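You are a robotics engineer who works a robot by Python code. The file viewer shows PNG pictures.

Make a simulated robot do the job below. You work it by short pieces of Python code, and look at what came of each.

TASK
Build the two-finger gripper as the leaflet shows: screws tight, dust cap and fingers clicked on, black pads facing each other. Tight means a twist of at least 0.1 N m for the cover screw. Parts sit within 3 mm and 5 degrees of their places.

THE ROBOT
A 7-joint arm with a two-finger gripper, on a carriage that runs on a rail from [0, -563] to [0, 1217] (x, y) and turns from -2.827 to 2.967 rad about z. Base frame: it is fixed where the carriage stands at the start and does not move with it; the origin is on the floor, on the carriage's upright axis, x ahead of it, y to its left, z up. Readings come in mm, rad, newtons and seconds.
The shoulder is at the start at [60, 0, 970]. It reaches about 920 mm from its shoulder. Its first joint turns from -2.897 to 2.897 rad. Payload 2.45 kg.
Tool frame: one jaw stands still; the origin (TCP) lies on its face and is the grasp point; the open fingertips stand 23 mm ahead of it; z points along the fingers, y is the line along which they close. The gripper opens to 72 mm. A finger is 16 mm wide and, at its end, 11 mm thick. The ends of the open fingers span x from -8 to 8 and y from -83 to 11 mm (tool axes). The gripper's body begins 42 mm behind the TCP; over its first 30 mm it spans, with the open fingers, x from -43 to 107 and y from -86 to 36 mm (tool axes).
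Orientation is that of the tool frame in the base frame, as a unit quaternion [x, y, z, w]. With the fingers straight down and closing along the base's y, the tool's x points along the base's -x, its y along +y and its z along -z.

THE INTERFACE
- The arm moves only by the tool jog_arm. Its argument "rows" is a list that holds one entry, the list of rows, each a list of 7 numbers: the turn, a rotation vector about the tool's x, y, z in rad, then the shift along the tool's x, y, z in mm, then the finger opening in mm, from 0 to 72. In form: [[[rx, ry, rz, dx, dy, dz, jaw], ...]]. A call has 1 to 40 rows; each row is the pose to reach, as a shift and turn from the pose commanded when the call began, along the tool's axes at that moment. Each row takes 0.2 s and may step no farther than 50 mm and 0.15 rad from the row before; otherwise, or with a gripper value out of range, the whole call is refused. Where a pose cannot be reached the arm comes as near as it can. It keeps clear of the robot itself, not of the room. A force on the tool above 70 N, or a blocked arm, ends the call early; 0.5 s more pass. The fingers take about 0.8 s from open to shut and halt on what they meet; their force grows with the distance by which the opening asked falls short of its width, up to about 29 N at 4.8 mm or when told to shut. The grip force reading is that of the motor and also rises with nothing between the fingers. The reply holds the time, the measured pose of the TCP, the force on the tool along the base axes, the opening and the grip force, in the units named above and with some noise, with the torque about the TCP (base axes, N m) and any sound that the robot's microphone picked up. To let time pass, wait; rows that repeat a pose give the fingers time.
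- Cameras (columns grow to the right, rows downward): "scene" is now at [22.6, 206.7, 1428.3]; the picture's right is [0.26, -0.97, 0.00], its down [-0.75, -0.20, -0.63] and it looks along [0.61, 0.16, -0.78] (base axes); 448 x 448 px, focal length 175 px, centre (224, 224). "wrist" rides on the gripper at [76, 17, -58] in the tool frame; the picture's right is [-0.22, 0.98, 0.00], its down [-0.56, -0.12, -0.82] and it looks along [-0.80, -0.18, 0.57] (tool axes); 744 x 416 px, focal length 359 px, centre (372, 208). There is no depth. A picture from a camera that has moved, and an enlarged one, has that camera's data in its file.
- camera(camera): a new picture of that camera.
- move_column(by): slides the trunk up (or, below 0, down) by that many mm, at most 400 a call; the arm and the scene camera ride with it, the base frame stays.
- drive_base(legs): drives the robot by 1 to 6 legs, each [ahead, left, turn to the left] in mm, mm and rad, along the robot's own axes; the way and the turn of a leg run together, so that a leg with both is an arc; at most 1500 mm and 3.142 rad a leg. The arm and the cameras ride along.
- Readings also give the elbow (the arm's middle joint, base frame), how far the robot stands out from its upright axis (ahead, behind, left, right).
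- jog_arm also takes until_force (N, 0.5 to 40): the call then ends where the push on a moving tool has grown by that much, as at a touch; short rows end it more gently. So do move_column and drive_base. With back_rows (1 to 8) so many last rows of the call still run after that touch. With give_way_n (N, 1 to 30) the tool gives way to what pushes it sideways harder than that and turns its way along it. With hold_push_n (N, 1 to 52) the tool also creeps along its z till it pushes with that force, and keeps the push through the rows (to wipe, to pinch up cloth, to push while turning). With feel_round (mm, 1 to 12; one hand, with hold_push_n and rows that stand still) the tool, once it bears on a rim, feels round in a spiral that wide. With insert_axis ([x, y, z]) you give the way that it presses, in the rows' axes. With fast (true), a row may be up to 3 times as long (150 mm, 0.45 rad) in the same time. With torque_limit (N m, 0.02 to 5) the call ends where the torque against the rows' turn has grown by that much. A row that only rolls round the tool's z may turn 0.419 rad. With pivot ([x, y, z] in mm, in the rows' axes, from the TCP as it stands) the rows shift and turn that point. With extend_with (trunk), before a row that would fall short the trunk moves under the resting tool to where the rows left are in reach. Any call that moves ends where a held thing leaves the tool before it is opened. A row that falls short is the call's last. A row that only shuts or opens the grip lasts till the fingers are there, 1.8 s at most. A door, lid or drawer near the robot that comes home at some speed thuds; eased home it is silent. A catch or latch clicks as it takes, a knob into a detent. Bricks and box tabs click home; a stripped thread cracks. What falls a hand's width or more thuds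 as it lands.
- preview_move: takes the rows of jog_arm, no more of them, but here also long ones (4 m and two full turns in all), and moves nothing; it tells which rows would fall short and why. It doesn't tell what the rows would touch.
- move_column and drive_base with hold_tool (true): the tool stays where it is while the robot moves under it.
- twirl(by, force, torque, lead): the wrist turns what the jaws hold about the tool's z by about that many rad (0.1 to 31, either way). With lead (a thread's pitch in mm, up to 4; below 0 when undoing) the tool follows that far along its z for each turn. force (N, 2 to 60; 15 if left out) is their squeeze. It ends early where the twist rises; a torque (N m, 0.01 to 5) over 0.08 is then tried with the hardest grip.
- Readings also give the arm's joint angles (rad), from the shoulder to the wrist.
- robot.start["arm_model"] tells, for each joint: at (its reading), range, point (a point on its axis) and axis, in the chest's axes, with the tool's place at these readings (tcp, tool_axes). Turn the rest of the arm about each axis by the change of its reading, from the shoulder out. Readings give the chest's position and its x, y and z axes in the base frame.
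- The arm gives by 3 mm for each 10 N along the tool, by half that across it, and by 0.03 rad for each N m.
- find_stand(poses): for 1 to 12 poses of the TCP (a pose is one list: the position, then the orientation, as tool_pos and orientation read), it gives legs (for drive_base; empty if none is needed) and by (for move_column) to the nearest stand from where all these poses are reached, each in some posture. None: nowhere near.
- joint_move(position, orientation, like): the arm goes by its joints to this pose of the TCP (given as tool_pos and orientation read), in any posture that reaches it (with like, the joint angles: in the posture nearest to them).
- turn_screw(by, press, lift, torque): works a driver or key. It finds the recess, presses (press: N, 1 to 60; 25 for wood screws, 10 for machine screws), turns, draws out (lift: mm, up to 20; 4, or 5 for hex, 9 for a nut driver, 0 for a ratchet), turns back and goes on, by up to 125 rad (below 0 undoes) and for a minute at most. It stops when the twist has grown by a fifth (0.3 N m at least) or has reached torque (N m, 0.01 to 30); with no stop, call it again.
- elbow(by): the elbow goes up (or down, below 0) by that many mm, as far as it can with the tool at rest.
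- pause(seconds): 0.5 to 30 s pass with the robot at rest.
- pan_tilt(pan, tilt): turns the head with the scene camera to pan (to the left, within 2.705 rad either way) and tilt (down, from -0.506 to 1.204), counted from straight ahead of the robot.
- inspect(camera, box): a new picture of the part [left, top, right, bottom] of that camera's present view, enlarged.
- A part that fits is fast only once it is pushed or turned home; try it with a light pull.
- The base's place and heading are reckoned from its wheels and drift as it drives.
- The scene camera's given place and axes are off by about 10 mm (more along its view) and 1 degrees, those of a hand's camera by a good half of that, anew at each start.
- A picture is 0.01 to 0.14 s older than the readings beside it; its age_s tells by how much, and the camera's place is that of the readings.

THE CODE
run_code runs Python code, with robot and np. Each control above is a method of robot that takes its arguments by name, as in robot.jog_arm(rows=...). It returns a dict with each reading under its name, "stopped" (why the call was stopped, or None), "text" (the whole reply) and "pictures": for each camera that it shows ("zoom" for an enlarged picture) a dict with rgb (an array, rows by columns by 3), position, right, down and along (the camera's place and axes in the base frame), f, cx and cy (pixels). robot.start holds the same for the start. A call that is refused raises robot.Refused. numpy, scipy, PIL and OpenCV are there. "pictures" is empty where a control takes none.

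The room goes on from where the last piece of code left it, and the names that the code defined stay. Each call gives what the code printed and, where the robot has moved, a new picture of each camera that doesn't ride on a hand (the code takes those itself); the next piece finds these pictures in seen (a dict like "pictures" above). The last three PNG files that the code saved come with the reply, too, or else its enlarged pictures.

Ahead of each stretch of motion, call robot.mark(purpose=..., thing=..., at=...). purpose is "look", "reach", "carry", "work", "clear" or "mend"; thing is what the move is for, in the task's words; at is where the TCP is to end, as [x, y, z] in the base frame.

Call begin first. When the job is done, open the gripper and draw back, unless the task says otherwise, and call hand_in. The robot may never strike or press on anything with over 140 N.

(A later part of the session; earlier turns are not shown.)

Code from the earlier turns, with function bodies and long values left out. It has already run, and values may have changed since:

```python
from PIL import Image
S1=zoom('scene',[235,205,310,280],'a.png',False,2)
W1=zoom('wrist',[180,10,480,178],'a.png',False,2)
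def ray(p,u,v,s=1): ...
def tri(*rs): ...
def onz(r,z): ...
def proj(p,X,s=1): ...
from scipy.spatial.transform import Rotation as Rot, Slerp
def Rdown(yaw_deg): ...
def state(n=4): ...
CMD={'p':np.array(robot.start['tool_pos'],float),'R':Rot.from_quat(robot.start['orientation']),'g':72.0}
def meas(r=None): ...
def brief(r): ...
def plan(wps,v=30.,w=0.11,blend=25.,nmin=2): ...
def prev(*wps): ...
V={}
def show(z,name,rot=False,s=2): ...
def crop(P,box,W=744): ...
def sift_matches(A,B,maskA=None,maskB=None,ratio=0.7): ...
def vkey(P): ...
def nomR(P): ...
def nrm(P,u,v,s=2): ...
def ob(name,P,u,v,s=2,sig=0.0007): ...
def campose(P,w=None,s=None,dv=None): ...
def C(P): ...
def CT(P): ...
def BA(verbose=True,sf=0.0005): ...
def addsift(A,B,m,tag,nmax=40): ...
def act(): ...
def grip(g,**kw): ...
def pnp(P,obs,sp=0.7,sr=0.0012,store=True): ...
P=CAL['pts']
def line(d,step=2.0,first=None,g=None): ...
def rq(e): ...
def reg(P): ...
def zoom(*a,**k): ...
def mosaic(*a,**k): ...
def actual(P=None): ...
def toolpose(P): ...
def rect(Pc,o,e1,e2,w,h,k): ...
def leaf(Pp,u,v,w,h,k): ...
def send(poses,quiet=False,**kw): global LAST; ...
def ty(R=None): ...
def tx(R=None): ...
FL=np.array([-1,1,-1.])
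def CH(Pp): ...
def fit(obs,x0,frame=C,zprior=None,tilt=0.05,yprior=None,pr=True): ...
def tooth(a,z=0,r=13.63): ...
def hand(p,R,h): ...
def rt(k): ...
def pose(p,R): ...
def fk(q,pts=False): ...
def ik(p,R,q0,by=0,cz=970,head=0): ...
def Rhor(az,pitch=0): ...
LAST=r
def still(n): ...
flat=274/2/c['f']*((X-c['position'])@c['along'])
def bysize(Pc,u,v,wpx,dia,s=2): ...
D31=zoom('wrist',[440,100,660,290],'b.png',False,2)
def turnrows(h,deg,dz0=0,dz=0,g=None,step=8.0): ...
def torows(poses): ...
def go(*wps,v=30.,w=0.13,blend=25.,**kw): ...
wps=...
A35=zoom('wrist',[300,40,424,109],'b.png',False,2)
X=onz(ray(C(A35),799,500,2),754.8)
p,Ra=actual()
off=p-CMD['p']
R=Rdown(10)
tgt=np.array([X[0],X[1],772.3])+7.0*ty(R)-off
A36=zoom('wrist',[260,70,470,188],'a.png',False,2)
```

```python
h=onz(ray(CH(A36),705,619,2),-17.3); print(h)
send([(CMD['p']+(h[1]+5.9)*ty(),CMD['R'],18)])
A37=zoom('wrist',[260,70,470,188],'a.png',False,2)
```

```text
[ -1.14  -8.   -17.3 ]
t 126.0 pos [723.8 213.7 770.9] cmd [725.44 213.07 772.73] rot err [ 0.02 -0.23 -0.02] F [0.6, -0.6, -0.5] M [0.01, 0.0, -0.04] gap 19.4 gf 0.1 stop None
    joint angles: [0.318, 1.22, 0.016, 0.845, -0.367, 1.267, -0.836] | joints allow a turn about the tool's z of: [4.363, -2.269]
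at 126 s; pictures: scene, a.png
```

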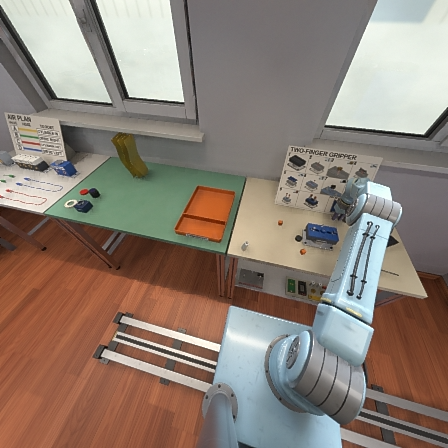

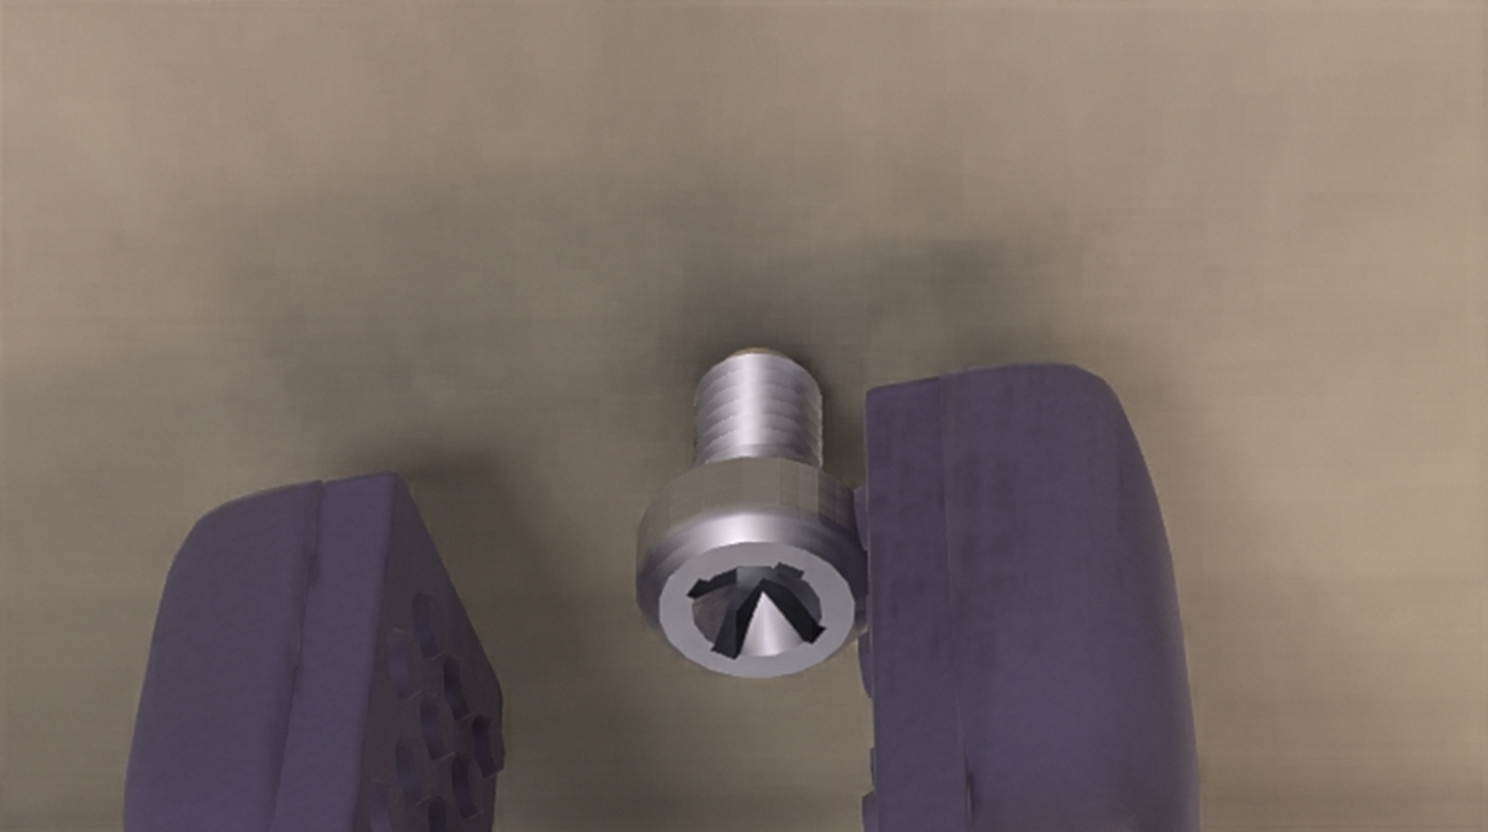

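```python
r=grip(0)
A38=zoom('wrist',[260,70,470,188],'c.png',False,2)
if 9<r['finger_gap']<10.5:
    scr_h=np.array([-1.1,-4.9,-17.3])
    robot.mark(purpose='carry',thing='second cover screw',at=[543,311,837])
    R=Rdown(42); tgt=P['cov front']+[0,0,3.5+14.6]-R.apply(scr_h*FL)-np.array([-1.2,-0.3,-0.5])
    p=CMD['p'].copy()
    go((p+[-6,2,40],None,0),([665,240,875],Rdown(22),0),(tgt+[4,-2,26],R,0),(tgt,R,0),blend=10)
    act()
    A39=zoom('wrist',[60,0,680,347],'a.png',False,2)
    B39=zoom('wrist',[260,70,470,188],'b.png',False,2)
```

```text
t 126.7 pos [723.8 213.6 770.9] cmd [725.44 213.07 772.73] rot err [ 0.02 -0.23 -0.02] F [0.1, 0.4, 0.0] M [0.01, 0.01, 0.02] gap 9.6 gf 29.4 stop None
    mean force: [-0.43, -0.28, -0.17] | joint angles: [0.318, 1.22, 0.016, 0.845, -0.367, 1.267, -0.836] | joints allow a turn about the tool's z of: [4.363, -2.269]
t 129.5 pos [543.  313.1 847. ] cmd [543.99 311.48 845.6 ] rot err [ 0.02  0.25 -0.06] F [0.1, -0.8, -0.1] M [0.01, 0.03, 0.0] gap 9.6 gf 28.3 stop None
    joint angles: [0.347, 0.66, 0.157, 1.862, -0.353, 0.735, -1.018] | joints allow a turn about the tool's z of: [6.283, -2.443]
actual [543.12 312.36 847.08] off [-0.87  0.89  1.48] rot [ 0.04  0.2  -0.02]
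at 130 s; pictures: scene, c.png, a.png, b.png
```

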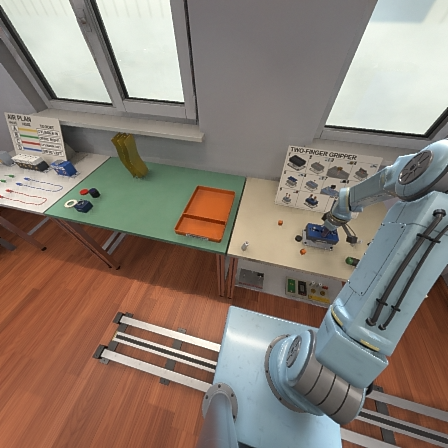

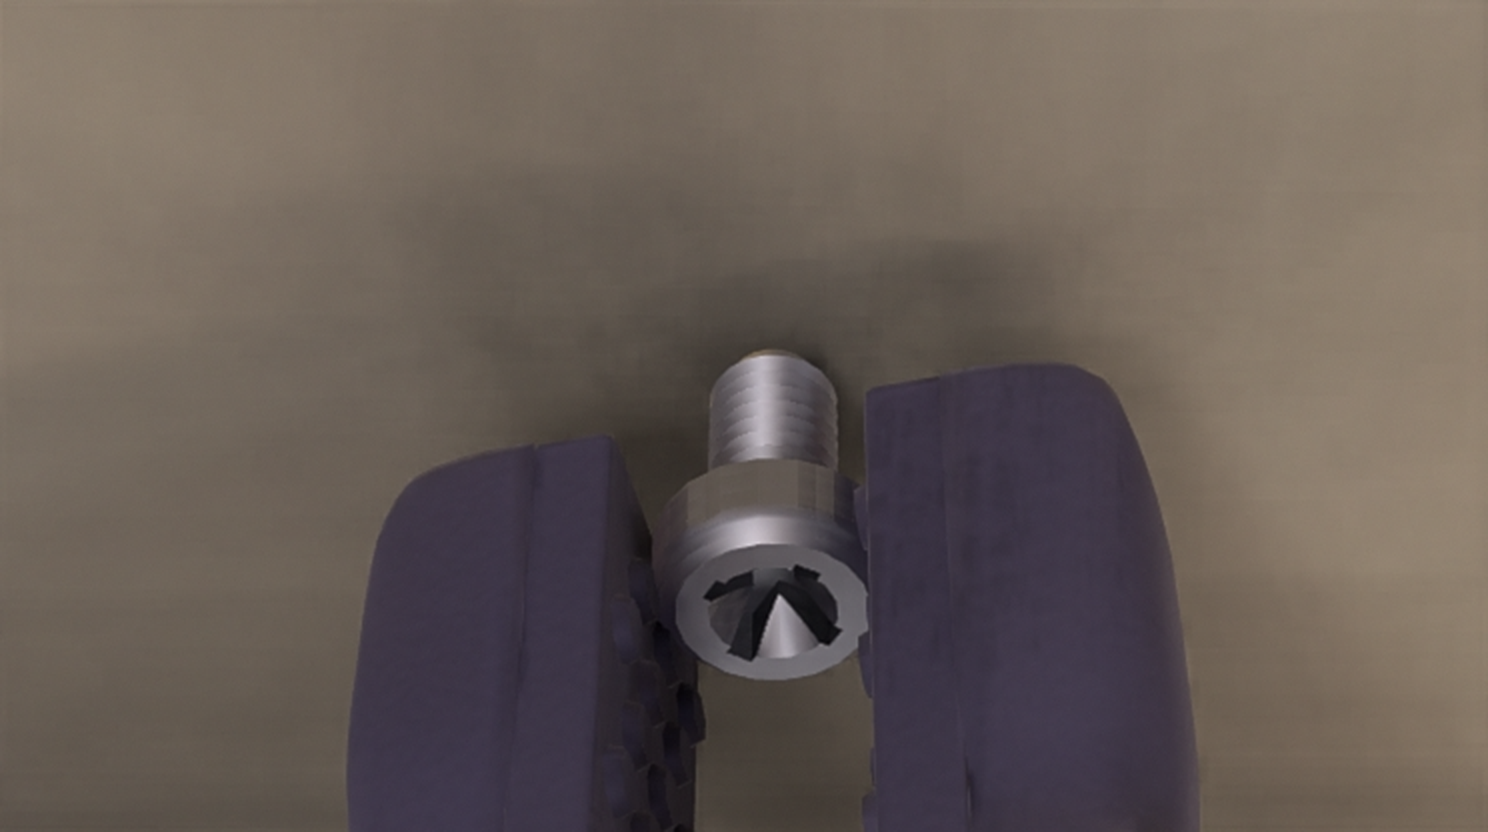

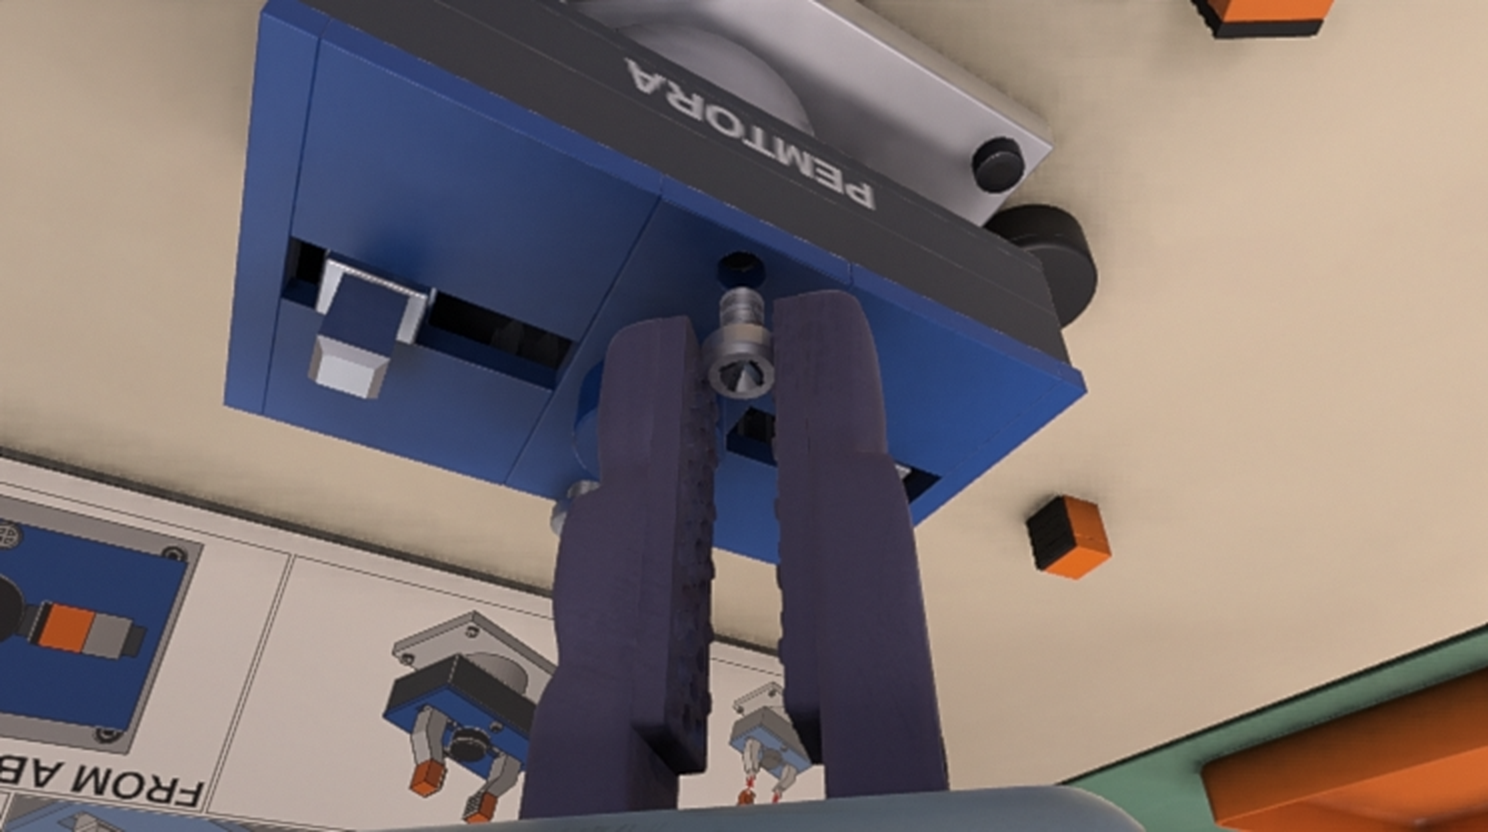

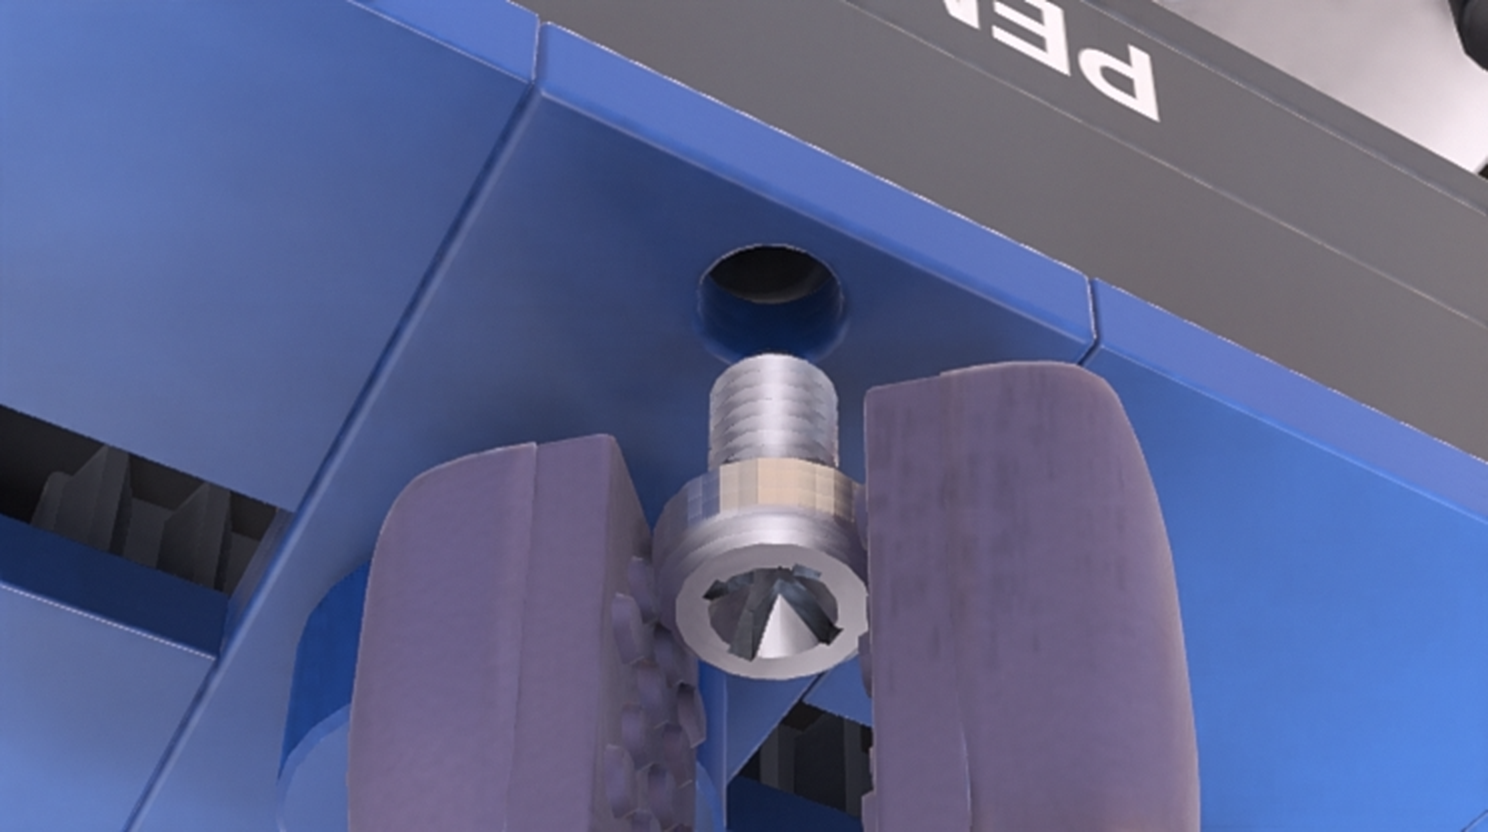

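```python
mc=[([-36,-62,4],A39,260,12),([36,-62,4],A39,222,405),([-36,62,4],A39,1088,391),([-6.15,-56,4],A39,290,235),([6.15,-56,4],A39,280,298),([-6.15,-15,4],B39,296,513),([6.15,-15,4],B39,215,659),([-6.15,56,4],A39,940,479),([-30,0,4],B39,770,307),([-36,-15,4],B39,534,84),([-36,15,4],B39,1097,342)]
x=fit(mc,[20,-25,-40,-42],CH,tilt=0.5)
Rc=Rot.from_euler('zxy',x[3:],degrees=True); hole_h=x[:3]+Rc.apply([-30,0,4]); print('hole in hand',hole_h, onz(ray(CH(B39),770,307,2),hole_h[2]))
print('head',onz(ray(CH(B39),774,612,2),-17.3),'tip',onz(ray(CH(B39),774,408,2),-30.9))
xcv=x
C39=zoom('wrist',[420,45,640,168],'a.png',False,2)
D39=zoom('wrist',[310,60,434,129],'b.png',False,2)
```

```text
fit [ 20.02 -24.96 -39.74 -41.81  -0.23  -0.03] sd [0.07 0.06 0.09 0.07 0.1  0.15] res [0.99 0.41 2.15 1.11 0.43 1.13 1.58 2.36 1.23 0.74 0.08]
hole in hand [ -2.35  -4.94 -35.83] [ -2.43  -4.8  -35.83]
head [ -0.91  -4.92 -17.3 ] tip [ -0.52  -5.03 -30.9 ]
at 130 s; pictures: a.png, b.png
```

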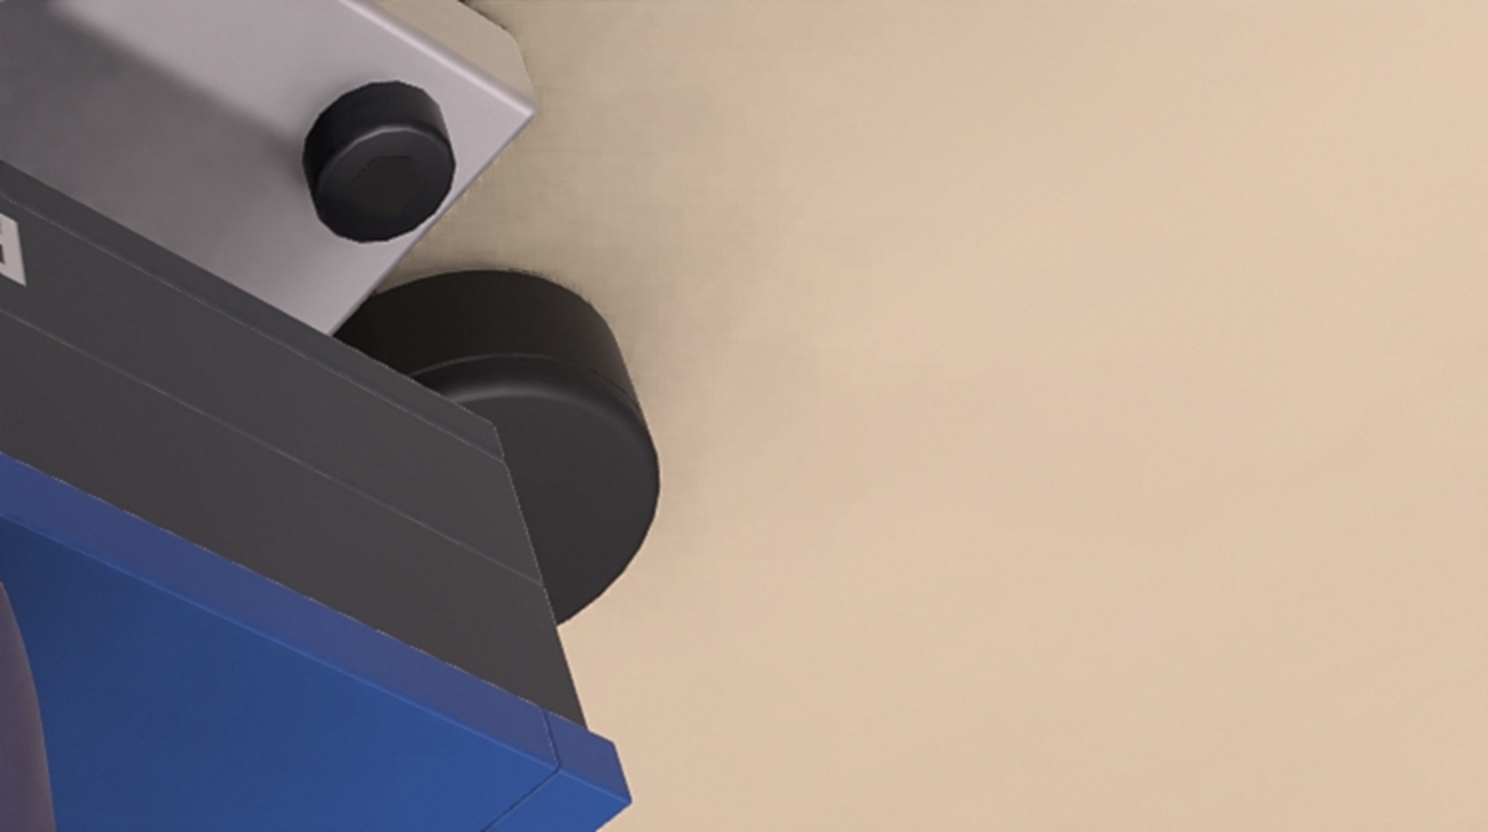

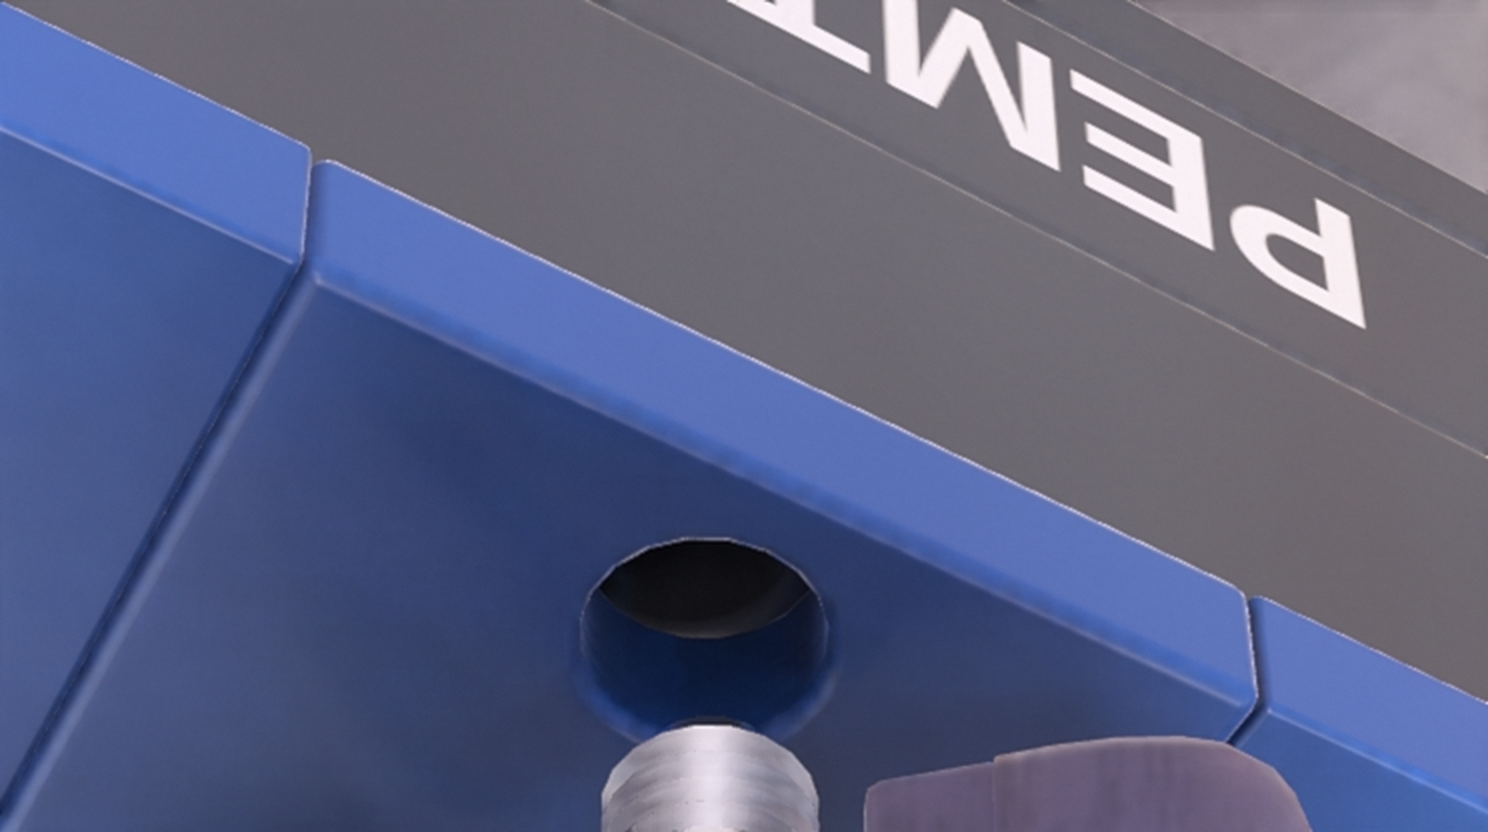

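```python
ds=[]
for uv,z in [((494,424),-29.7),((543,585),-13.4)]:
    o,d=ray(CH(C39),*uv,2); ds.append(onz((Rc.inv().apply(o-xcv[:3]),Rc.inv().apply(d)),z)-[-35.9,61.9,z])
print(ds); dh=np.clip(np.mean(ds,0),-1,1)
d=CMD['R'].apply((np.array([-2.4,-4.87,0])-[-0.7,-5.0,0])*FL)+0.5*dh; print(d)
r=send(line([0.5*dh[0],0.5*dh[1],-10.5],1.3,first=[d[0],d[1],-2]),until_force=6)
act()
B40=zoom('wrist',[260,70,470,188],'b.png',False,2)
```

```text
[array([ 0.23, -1.04,  0.  ]), array([-0.17, -1.78,  0.  ])]
[-1.34 -1.54  0.  ]
t 131.4 pos [541.1 310.2 837.9] cmd [542.66 309.68 838.26] rot err [ 0.15 -0.07 -0.06] F [3.1, 0.3, -1.1] M [0.04, -0.07, 0.03] gap 9.6 gf 29.3 stop stopped in row 7: the force on the tool changed by as much as was asked; the commanded pose now lies on the row's line, as far along as the tool got
    joint angles: [0.351, 0.674, 0.154, 1.873, -0.349, 0.705, -1.011] | joints allow a turn about the tool's z of: [6.283, -2.443] | stopped in row 7: the force on the tool changed by as much as was asked; the commanded pose now lies on the row's line, as far along as the tool got
actual [541.75 310.05 838.71] off [-0.91  0.37  0.45] rot [ 0.14 -0.01 -0.07]
at 131 s; pictures: scene, b.png
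```

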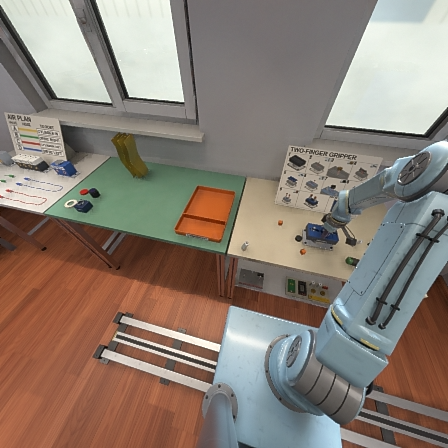

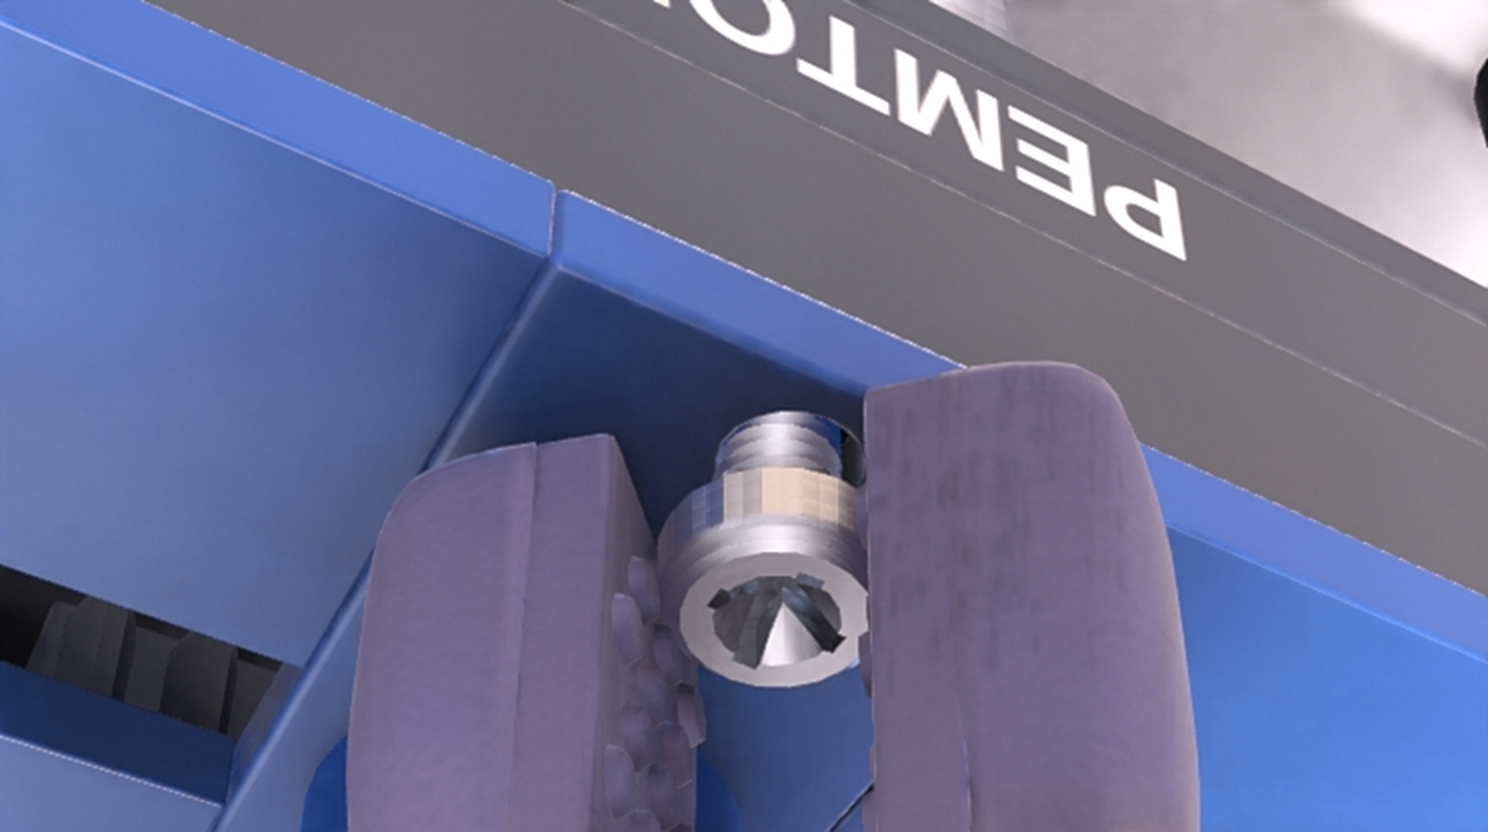

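```python
robot.mark(purpose='work',thing='second cover screw',at=[549,310,836])
rows=[(p+[0.5,0,0],R,g) for p,R,g in turnrows([-0.45,-4.85,0],-87,dz0=-1.6,dz=-0.8)]
r=send(rows,torque_limit=0.15)
B41=zoom('wrist',[260,70,470,188],'b.png',False,2)
p=CMD['p']+[0,0,2.4]
r=send([(p,CMD['R'],0)]*3)
B42=zoom('wrist',[260,70,470,188],'c.png',False,2)
A42=zoom('wrist',[60,0,680,347],'a.png',False,2)
```

```text
t 133.9 pos [548.3 311.2 837.3] cmd [549.82 308.89 835.86] rot err [-0.04 -0.11 -0.18] F [-2.3, 1.4, 3.6] M [0.03, 0.01, 0.01] gap 9.6 gf 28.8 stop None
    joint angles: [0.058, 0.693, -0.25, 1.848, 0.082, 0.731, 0.124] | joints allow a turn about the tool's z of: [4.712, -4.014]
t 134.5 pos [548.3 311.2 837.3] cmd [549.82 308.89 838.26] rot err [ 0.06 -0.15 -0.18] F [-0.3, 2.5, -1.9] M [0.02, 0.0, -0.04] gap 9.6 gf 28.9 stop None
    mean force: [-0.53, 2.94, -1.9] | joint angles: [0.061, 0.693, -0.248, 1.85, 0.082, 0.733, 0.122] | joints allow a turn about the tool's z of: [4.712, -4.014]
at 135 s; pictures: scene, b.png, c.png, a.png
```

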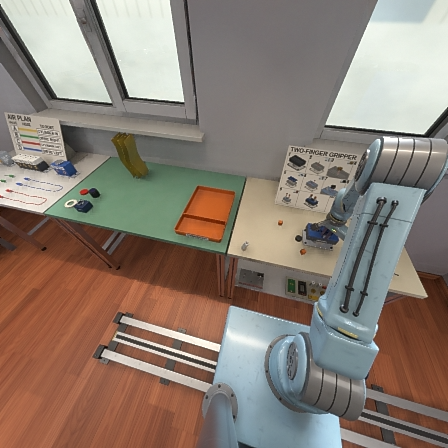

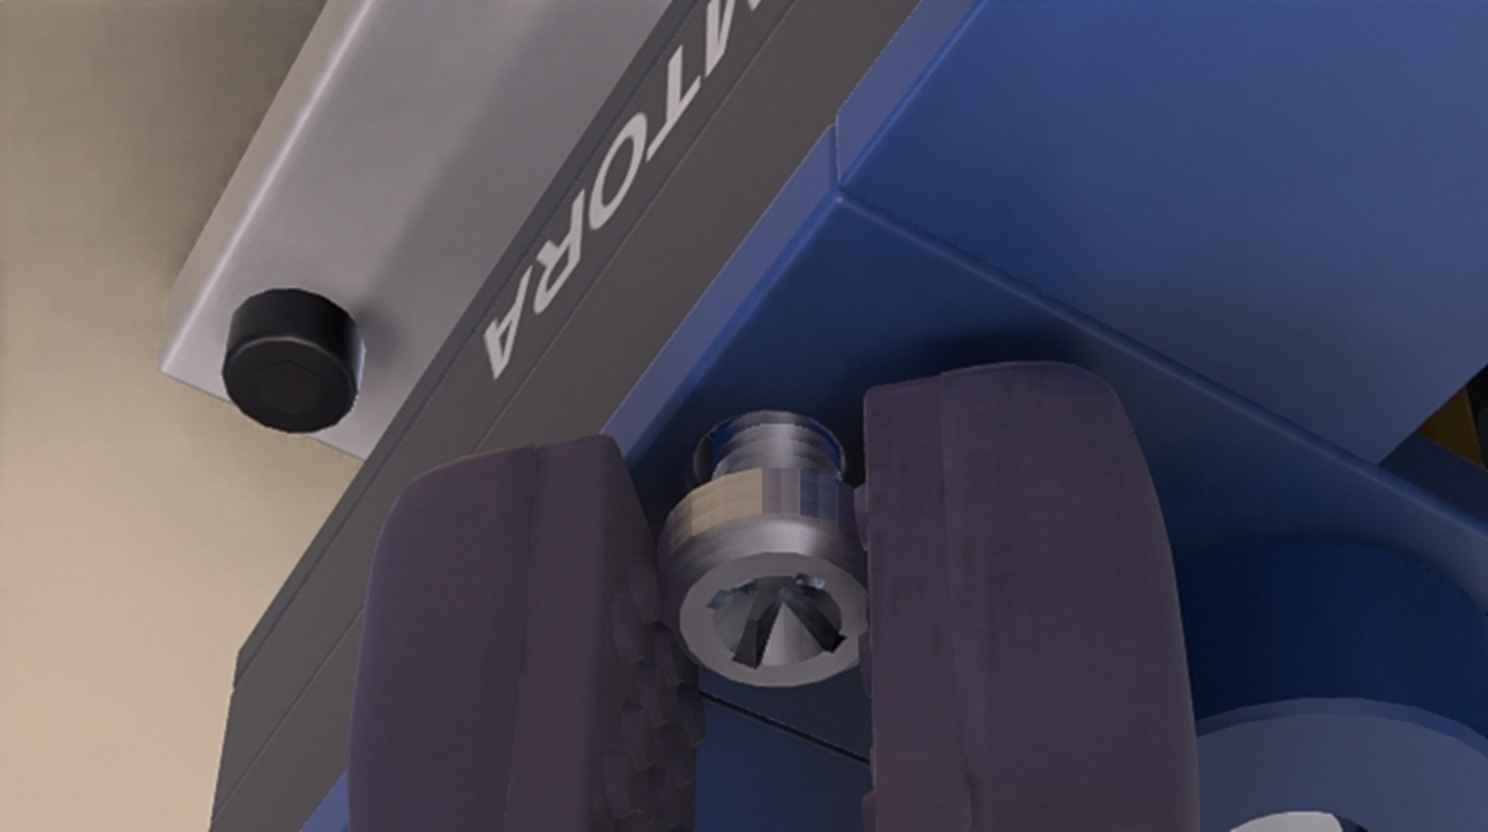

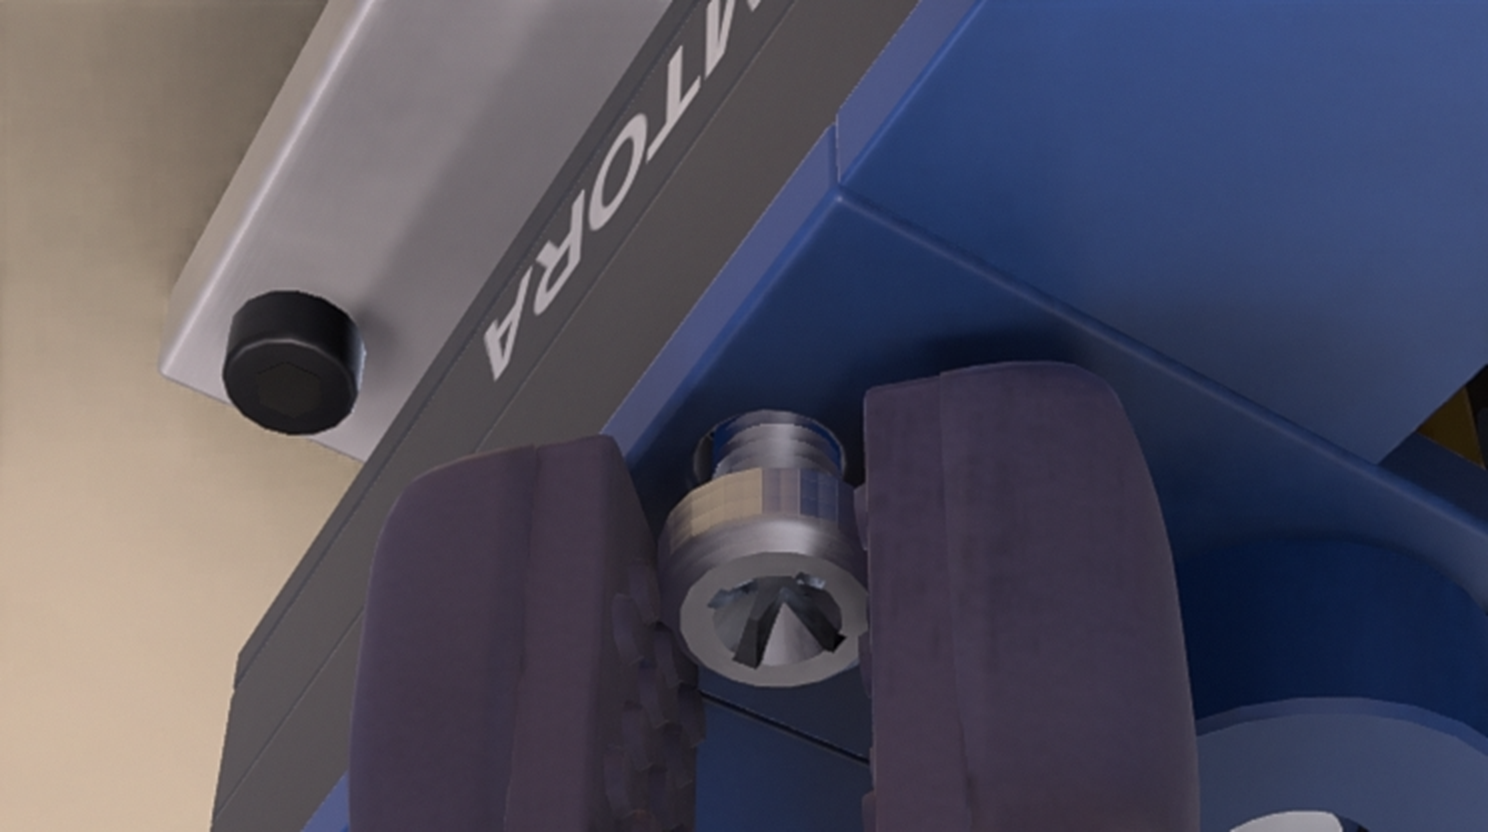

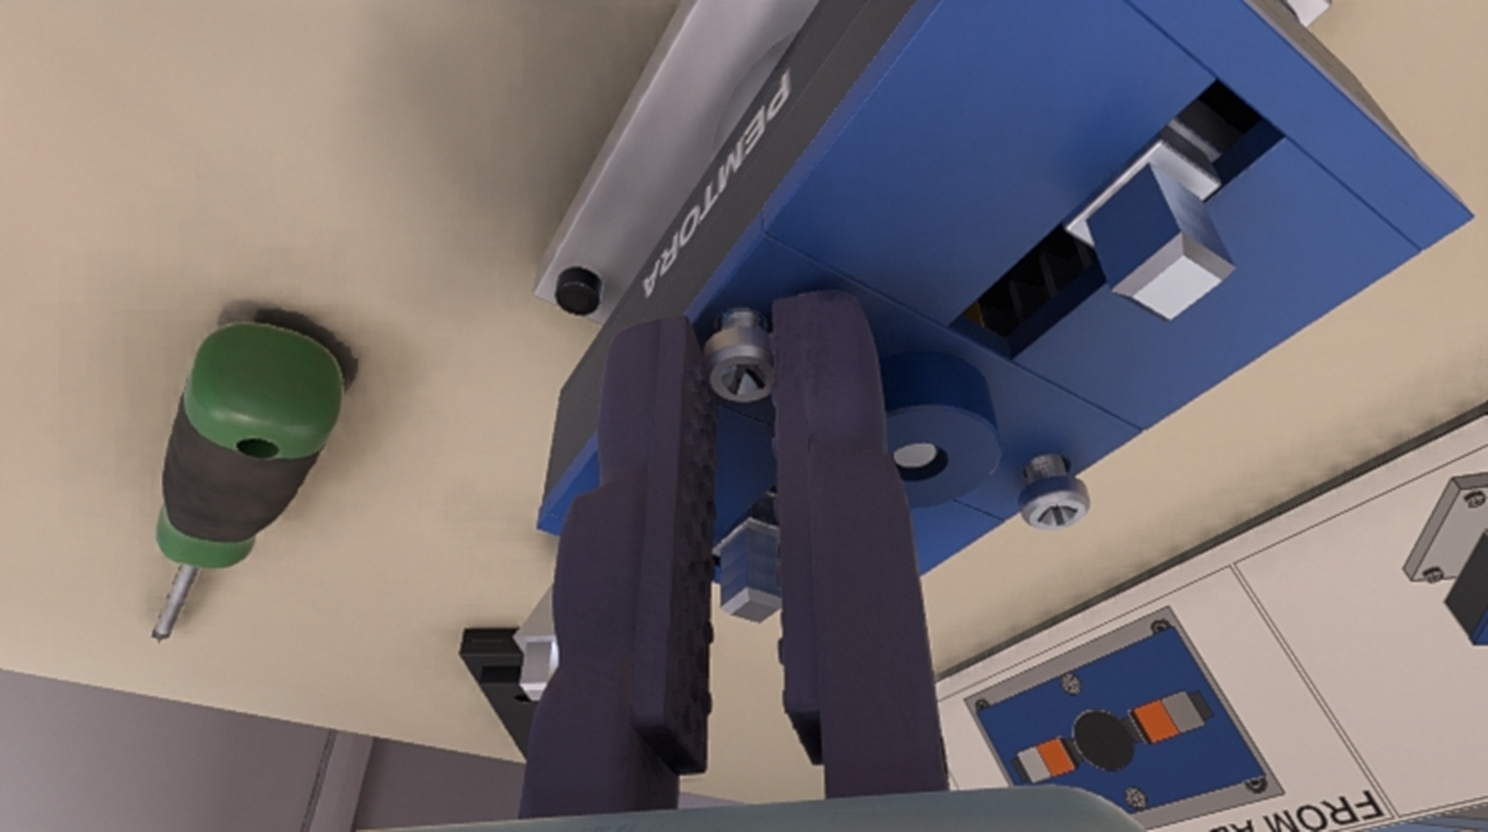

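```python
C42=zoom('wrist',[40,115,290,275],'a.png',False,2)
p,Ra=pnp(A42,[('house bot FR',B42,238,654),([530.3,242.1,748.2],B42,159,370),([545.23,306.8,820.2],B42,778,620),([605.27,306.9,819.9],A42,1056,514)],sp=1.0); print(p-CMD['p'])
print('tip',tri(ray(C(S1),677,577,2),ray(C(W1),68,240,2),ray(C(D31),868,767,2),ray(C(A42),159,638,2)))
print('hole',tri(ray(C(S1),188,397,2),ray(C(W1),797,211,2),ray(C(D31),291,655,2),ray(C(A42),258,448,2)))
print('shaft root',tri(ray(C(S1),408,491,2),ray(C(W1),438,206,2),ray(C(D31),620,697,2)))
ims=[rect(C(Pp),[530,220,756],[0,-1,0],[-1,0,0],240,90,6) for Pp in (W1,S1)]
Image.fromarray(np.vstack(ims)).save('b.png')
```

```text
pnp dv [ 0.56 -0.67  1.26] [ 0.15 -0.   -0.02] res [ 1.82 -0.87 -0.4  -2.8  -0.96  2.17  0.06  0.25]
[-1.5   2.11  0.13]
tip (array([470.58,  -5.39, 744.76]), [0.46, 0.03, 0.25, 0.6])
hole (array([488.91, 183.76, 770.71]), [0.46, 0.29, 0.83, 0.59])
shaft root (array([480.46,  93.73, 752.46]), [2.69, 1.62, 3.63])
at 135 s; pictures: a.png, b.png
```

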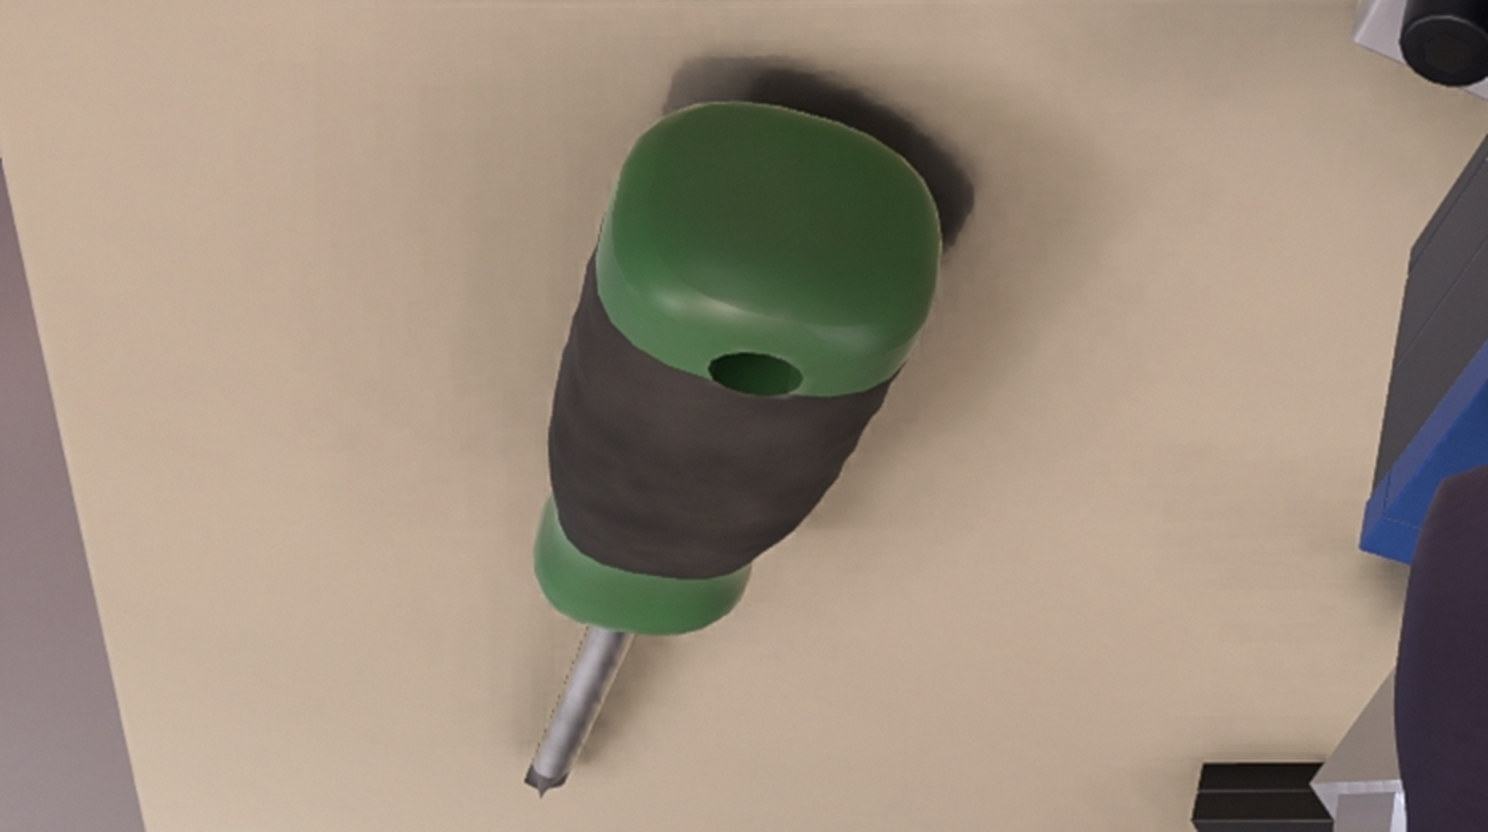

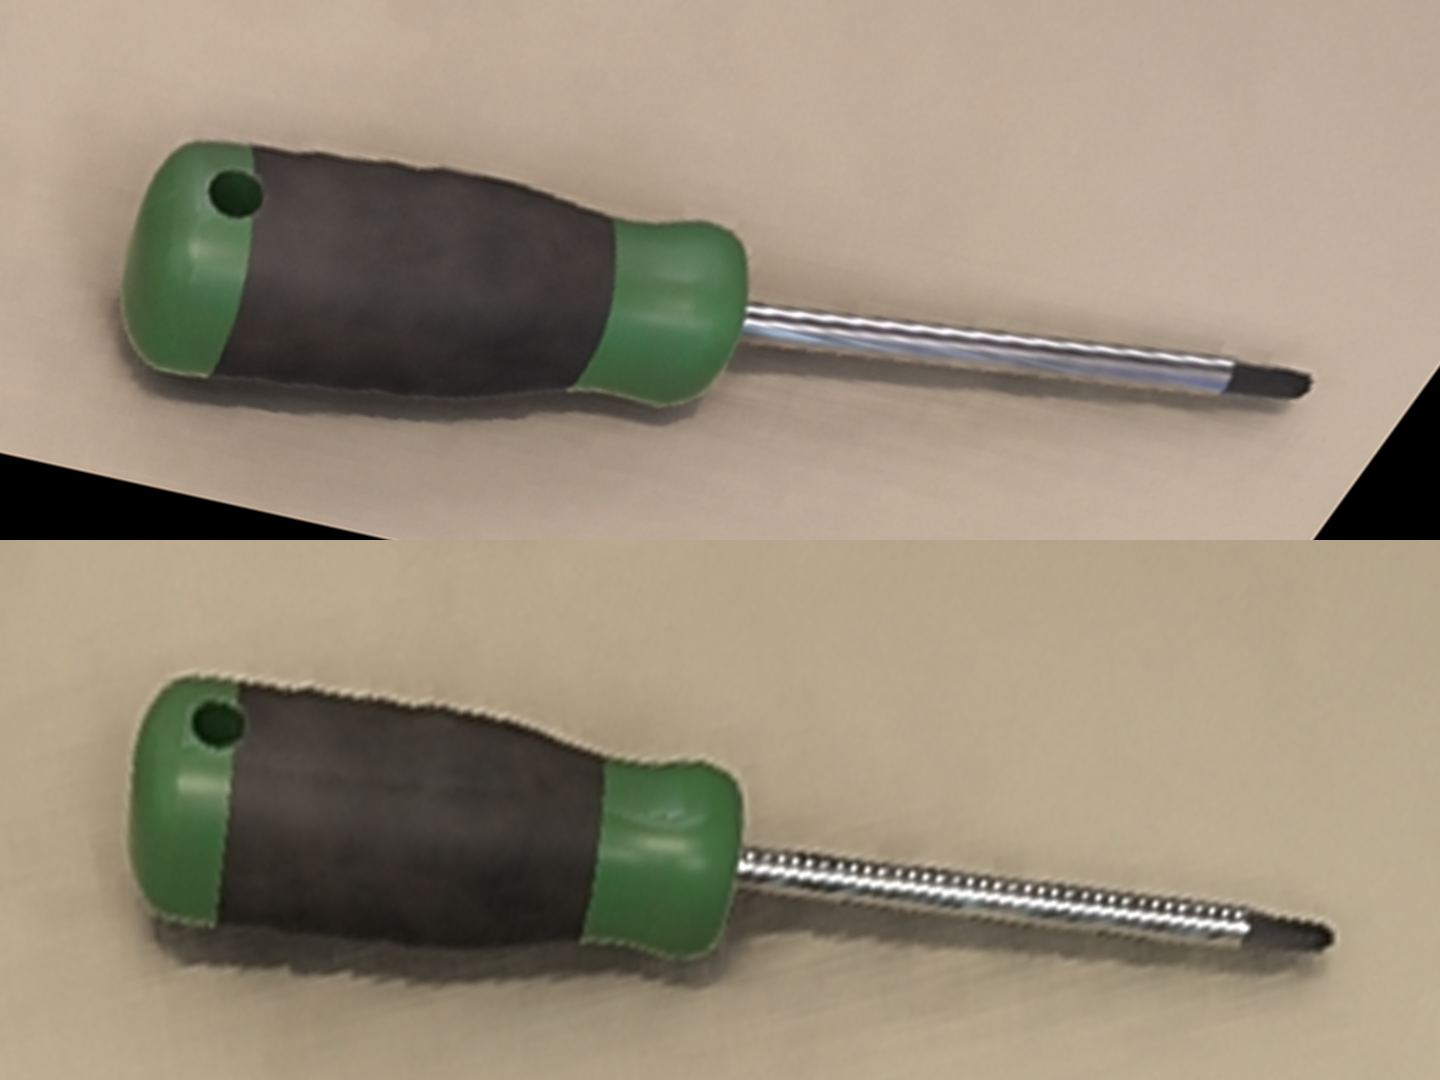

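```python
def sim(wps,q=None,pr=True):
    q=np.array(LAST['joint angles']) if q is None else q
    ps=plan(wps,40,0.2,1); lo=1e9; worst=0;Q=[]
    for p,R,g in ps:
        q,e=ik(p,R,q,428); worst=max(worst,e);Q.append(q)
    Q=np.array(Q); print('  end',q,'min',Q.min(0),'max',Q.max(0),'err',round(worst,2),'maxstep',abs(np.diff(Q,axis=0)).max().round(2)); return q
up=(CMD['p']+[0,0,35],None,40)
for y in (200,110):
  for pit in (90,70,55):
    w=[up,([480,200,870],Rhor(-95.5,pit),45),([472,160,768],None,45),([472,160,800],None,0),([435,y-16,800],Rhor(0,pit),0),([435,y-16,768],None,0),([428,y-16,755],Rhor(0,3),40),([428,y-16,900],Rhor(0,3),0),([545,292,1010],Rhor(0,90),0)]
    print(y,pit); prev(*w); sim(w)
```

```text
200 90
every row is in reach
  end [ 1.1   0.99  1.58  1.75 -1.57  1.74 -3.  ] min [ 0.05  0.59 -0.26  1.75 -2.86  0.34 -3.  ] max [2.08 2.06 1.83 2.51 0.06 1.74 0.12] err 33.95 maxstep 0.62
200 70
every row is in reach
  end [-0.22  0.52 -0.72  1.67 -2.4  -1.29 -0.24] min [-0.22  0.3  -0.72  1.67 -2.41 -2.09 -2.76] max [0.97 1.18 0.06 2.51 0.06 0.9  0.12] err 0.0 maxstep 0.8
200 55
would fall short: row 7, 8, 9 (row 7: joint 2, 5 at its end (1 is at the shoulder); short by 8.0 mm and 0.82 rad; another posture of the arm reaches the last pose; with extend_with the robot looks for a place from which the rows are in reach)
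  end [-0.51  0.82 -1.35  1.67 -1.85 -1.6  -0.5 ] min [-0.55  0.6  -1.39  1.67 -1.85 -2.52 -2.28] max [ 0.7   1.2  -0.21  2.51  0.15  0.99  0.12] err 0.0 maxstep 0.42
110 90
would fall short: row 5, 6, 7, 9 (row 5: joint 7 at its end (1 is at the shoulder); short by 10.0 mm and 0.227 rad; another posture of the arm reaches the last pose; with extend_with the robot looks for a place from which the rows are in reach)
  end [ 1.1   0.99  1.58  1.75 -1.57  1.74 -3.  ] min [ 0.05  0.59 -0.26  1.75 -2.72  0.17 -3.  ] max [2.08 2.06 1.67 2.32 0.06 1.74 0.12] err 29.22 maxstep 0.49
110 70
would fall short: row 9 (row 9: joint 7 at its end (1 is at the shoulder); short by 13.0 mm and 0.105 rad; another posture of the arm reaches the last pose; with extend_with the robot looks for a place from which the rows are in reach)
  end [ 1.1   0.99  1.58  1.75 -1.57  1.74 -3.  ] min [ 0.05  0.57 -0.27  1.75 -2.82  0.04 -3.  ] max [2.08 2.05 1.63 2.32 0.06 1.74 0.12] err 25.68 maxstep 0.63
110 55
would fall short: row 9 (row 9: joint 7 at its end (1 is at the shoulder); short by 15.0 mm and 0.105 rad; another posture of the arm reaches the last pose; with extend_with the robot looks for a place from which the rows are in reach)
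  end [-0.51  0.81 -1.33  1.67 -1.86 -1.58 -0.5 ] min [-0.51  0.61 -1.36  1.67 -1.86 -2.3  -2.25] max [ 0.8   1.18 -0.21  2.32  0.06  0.99  0.12] err 0.0 maxstep 0.42
at 135 s; pictures: scene
```

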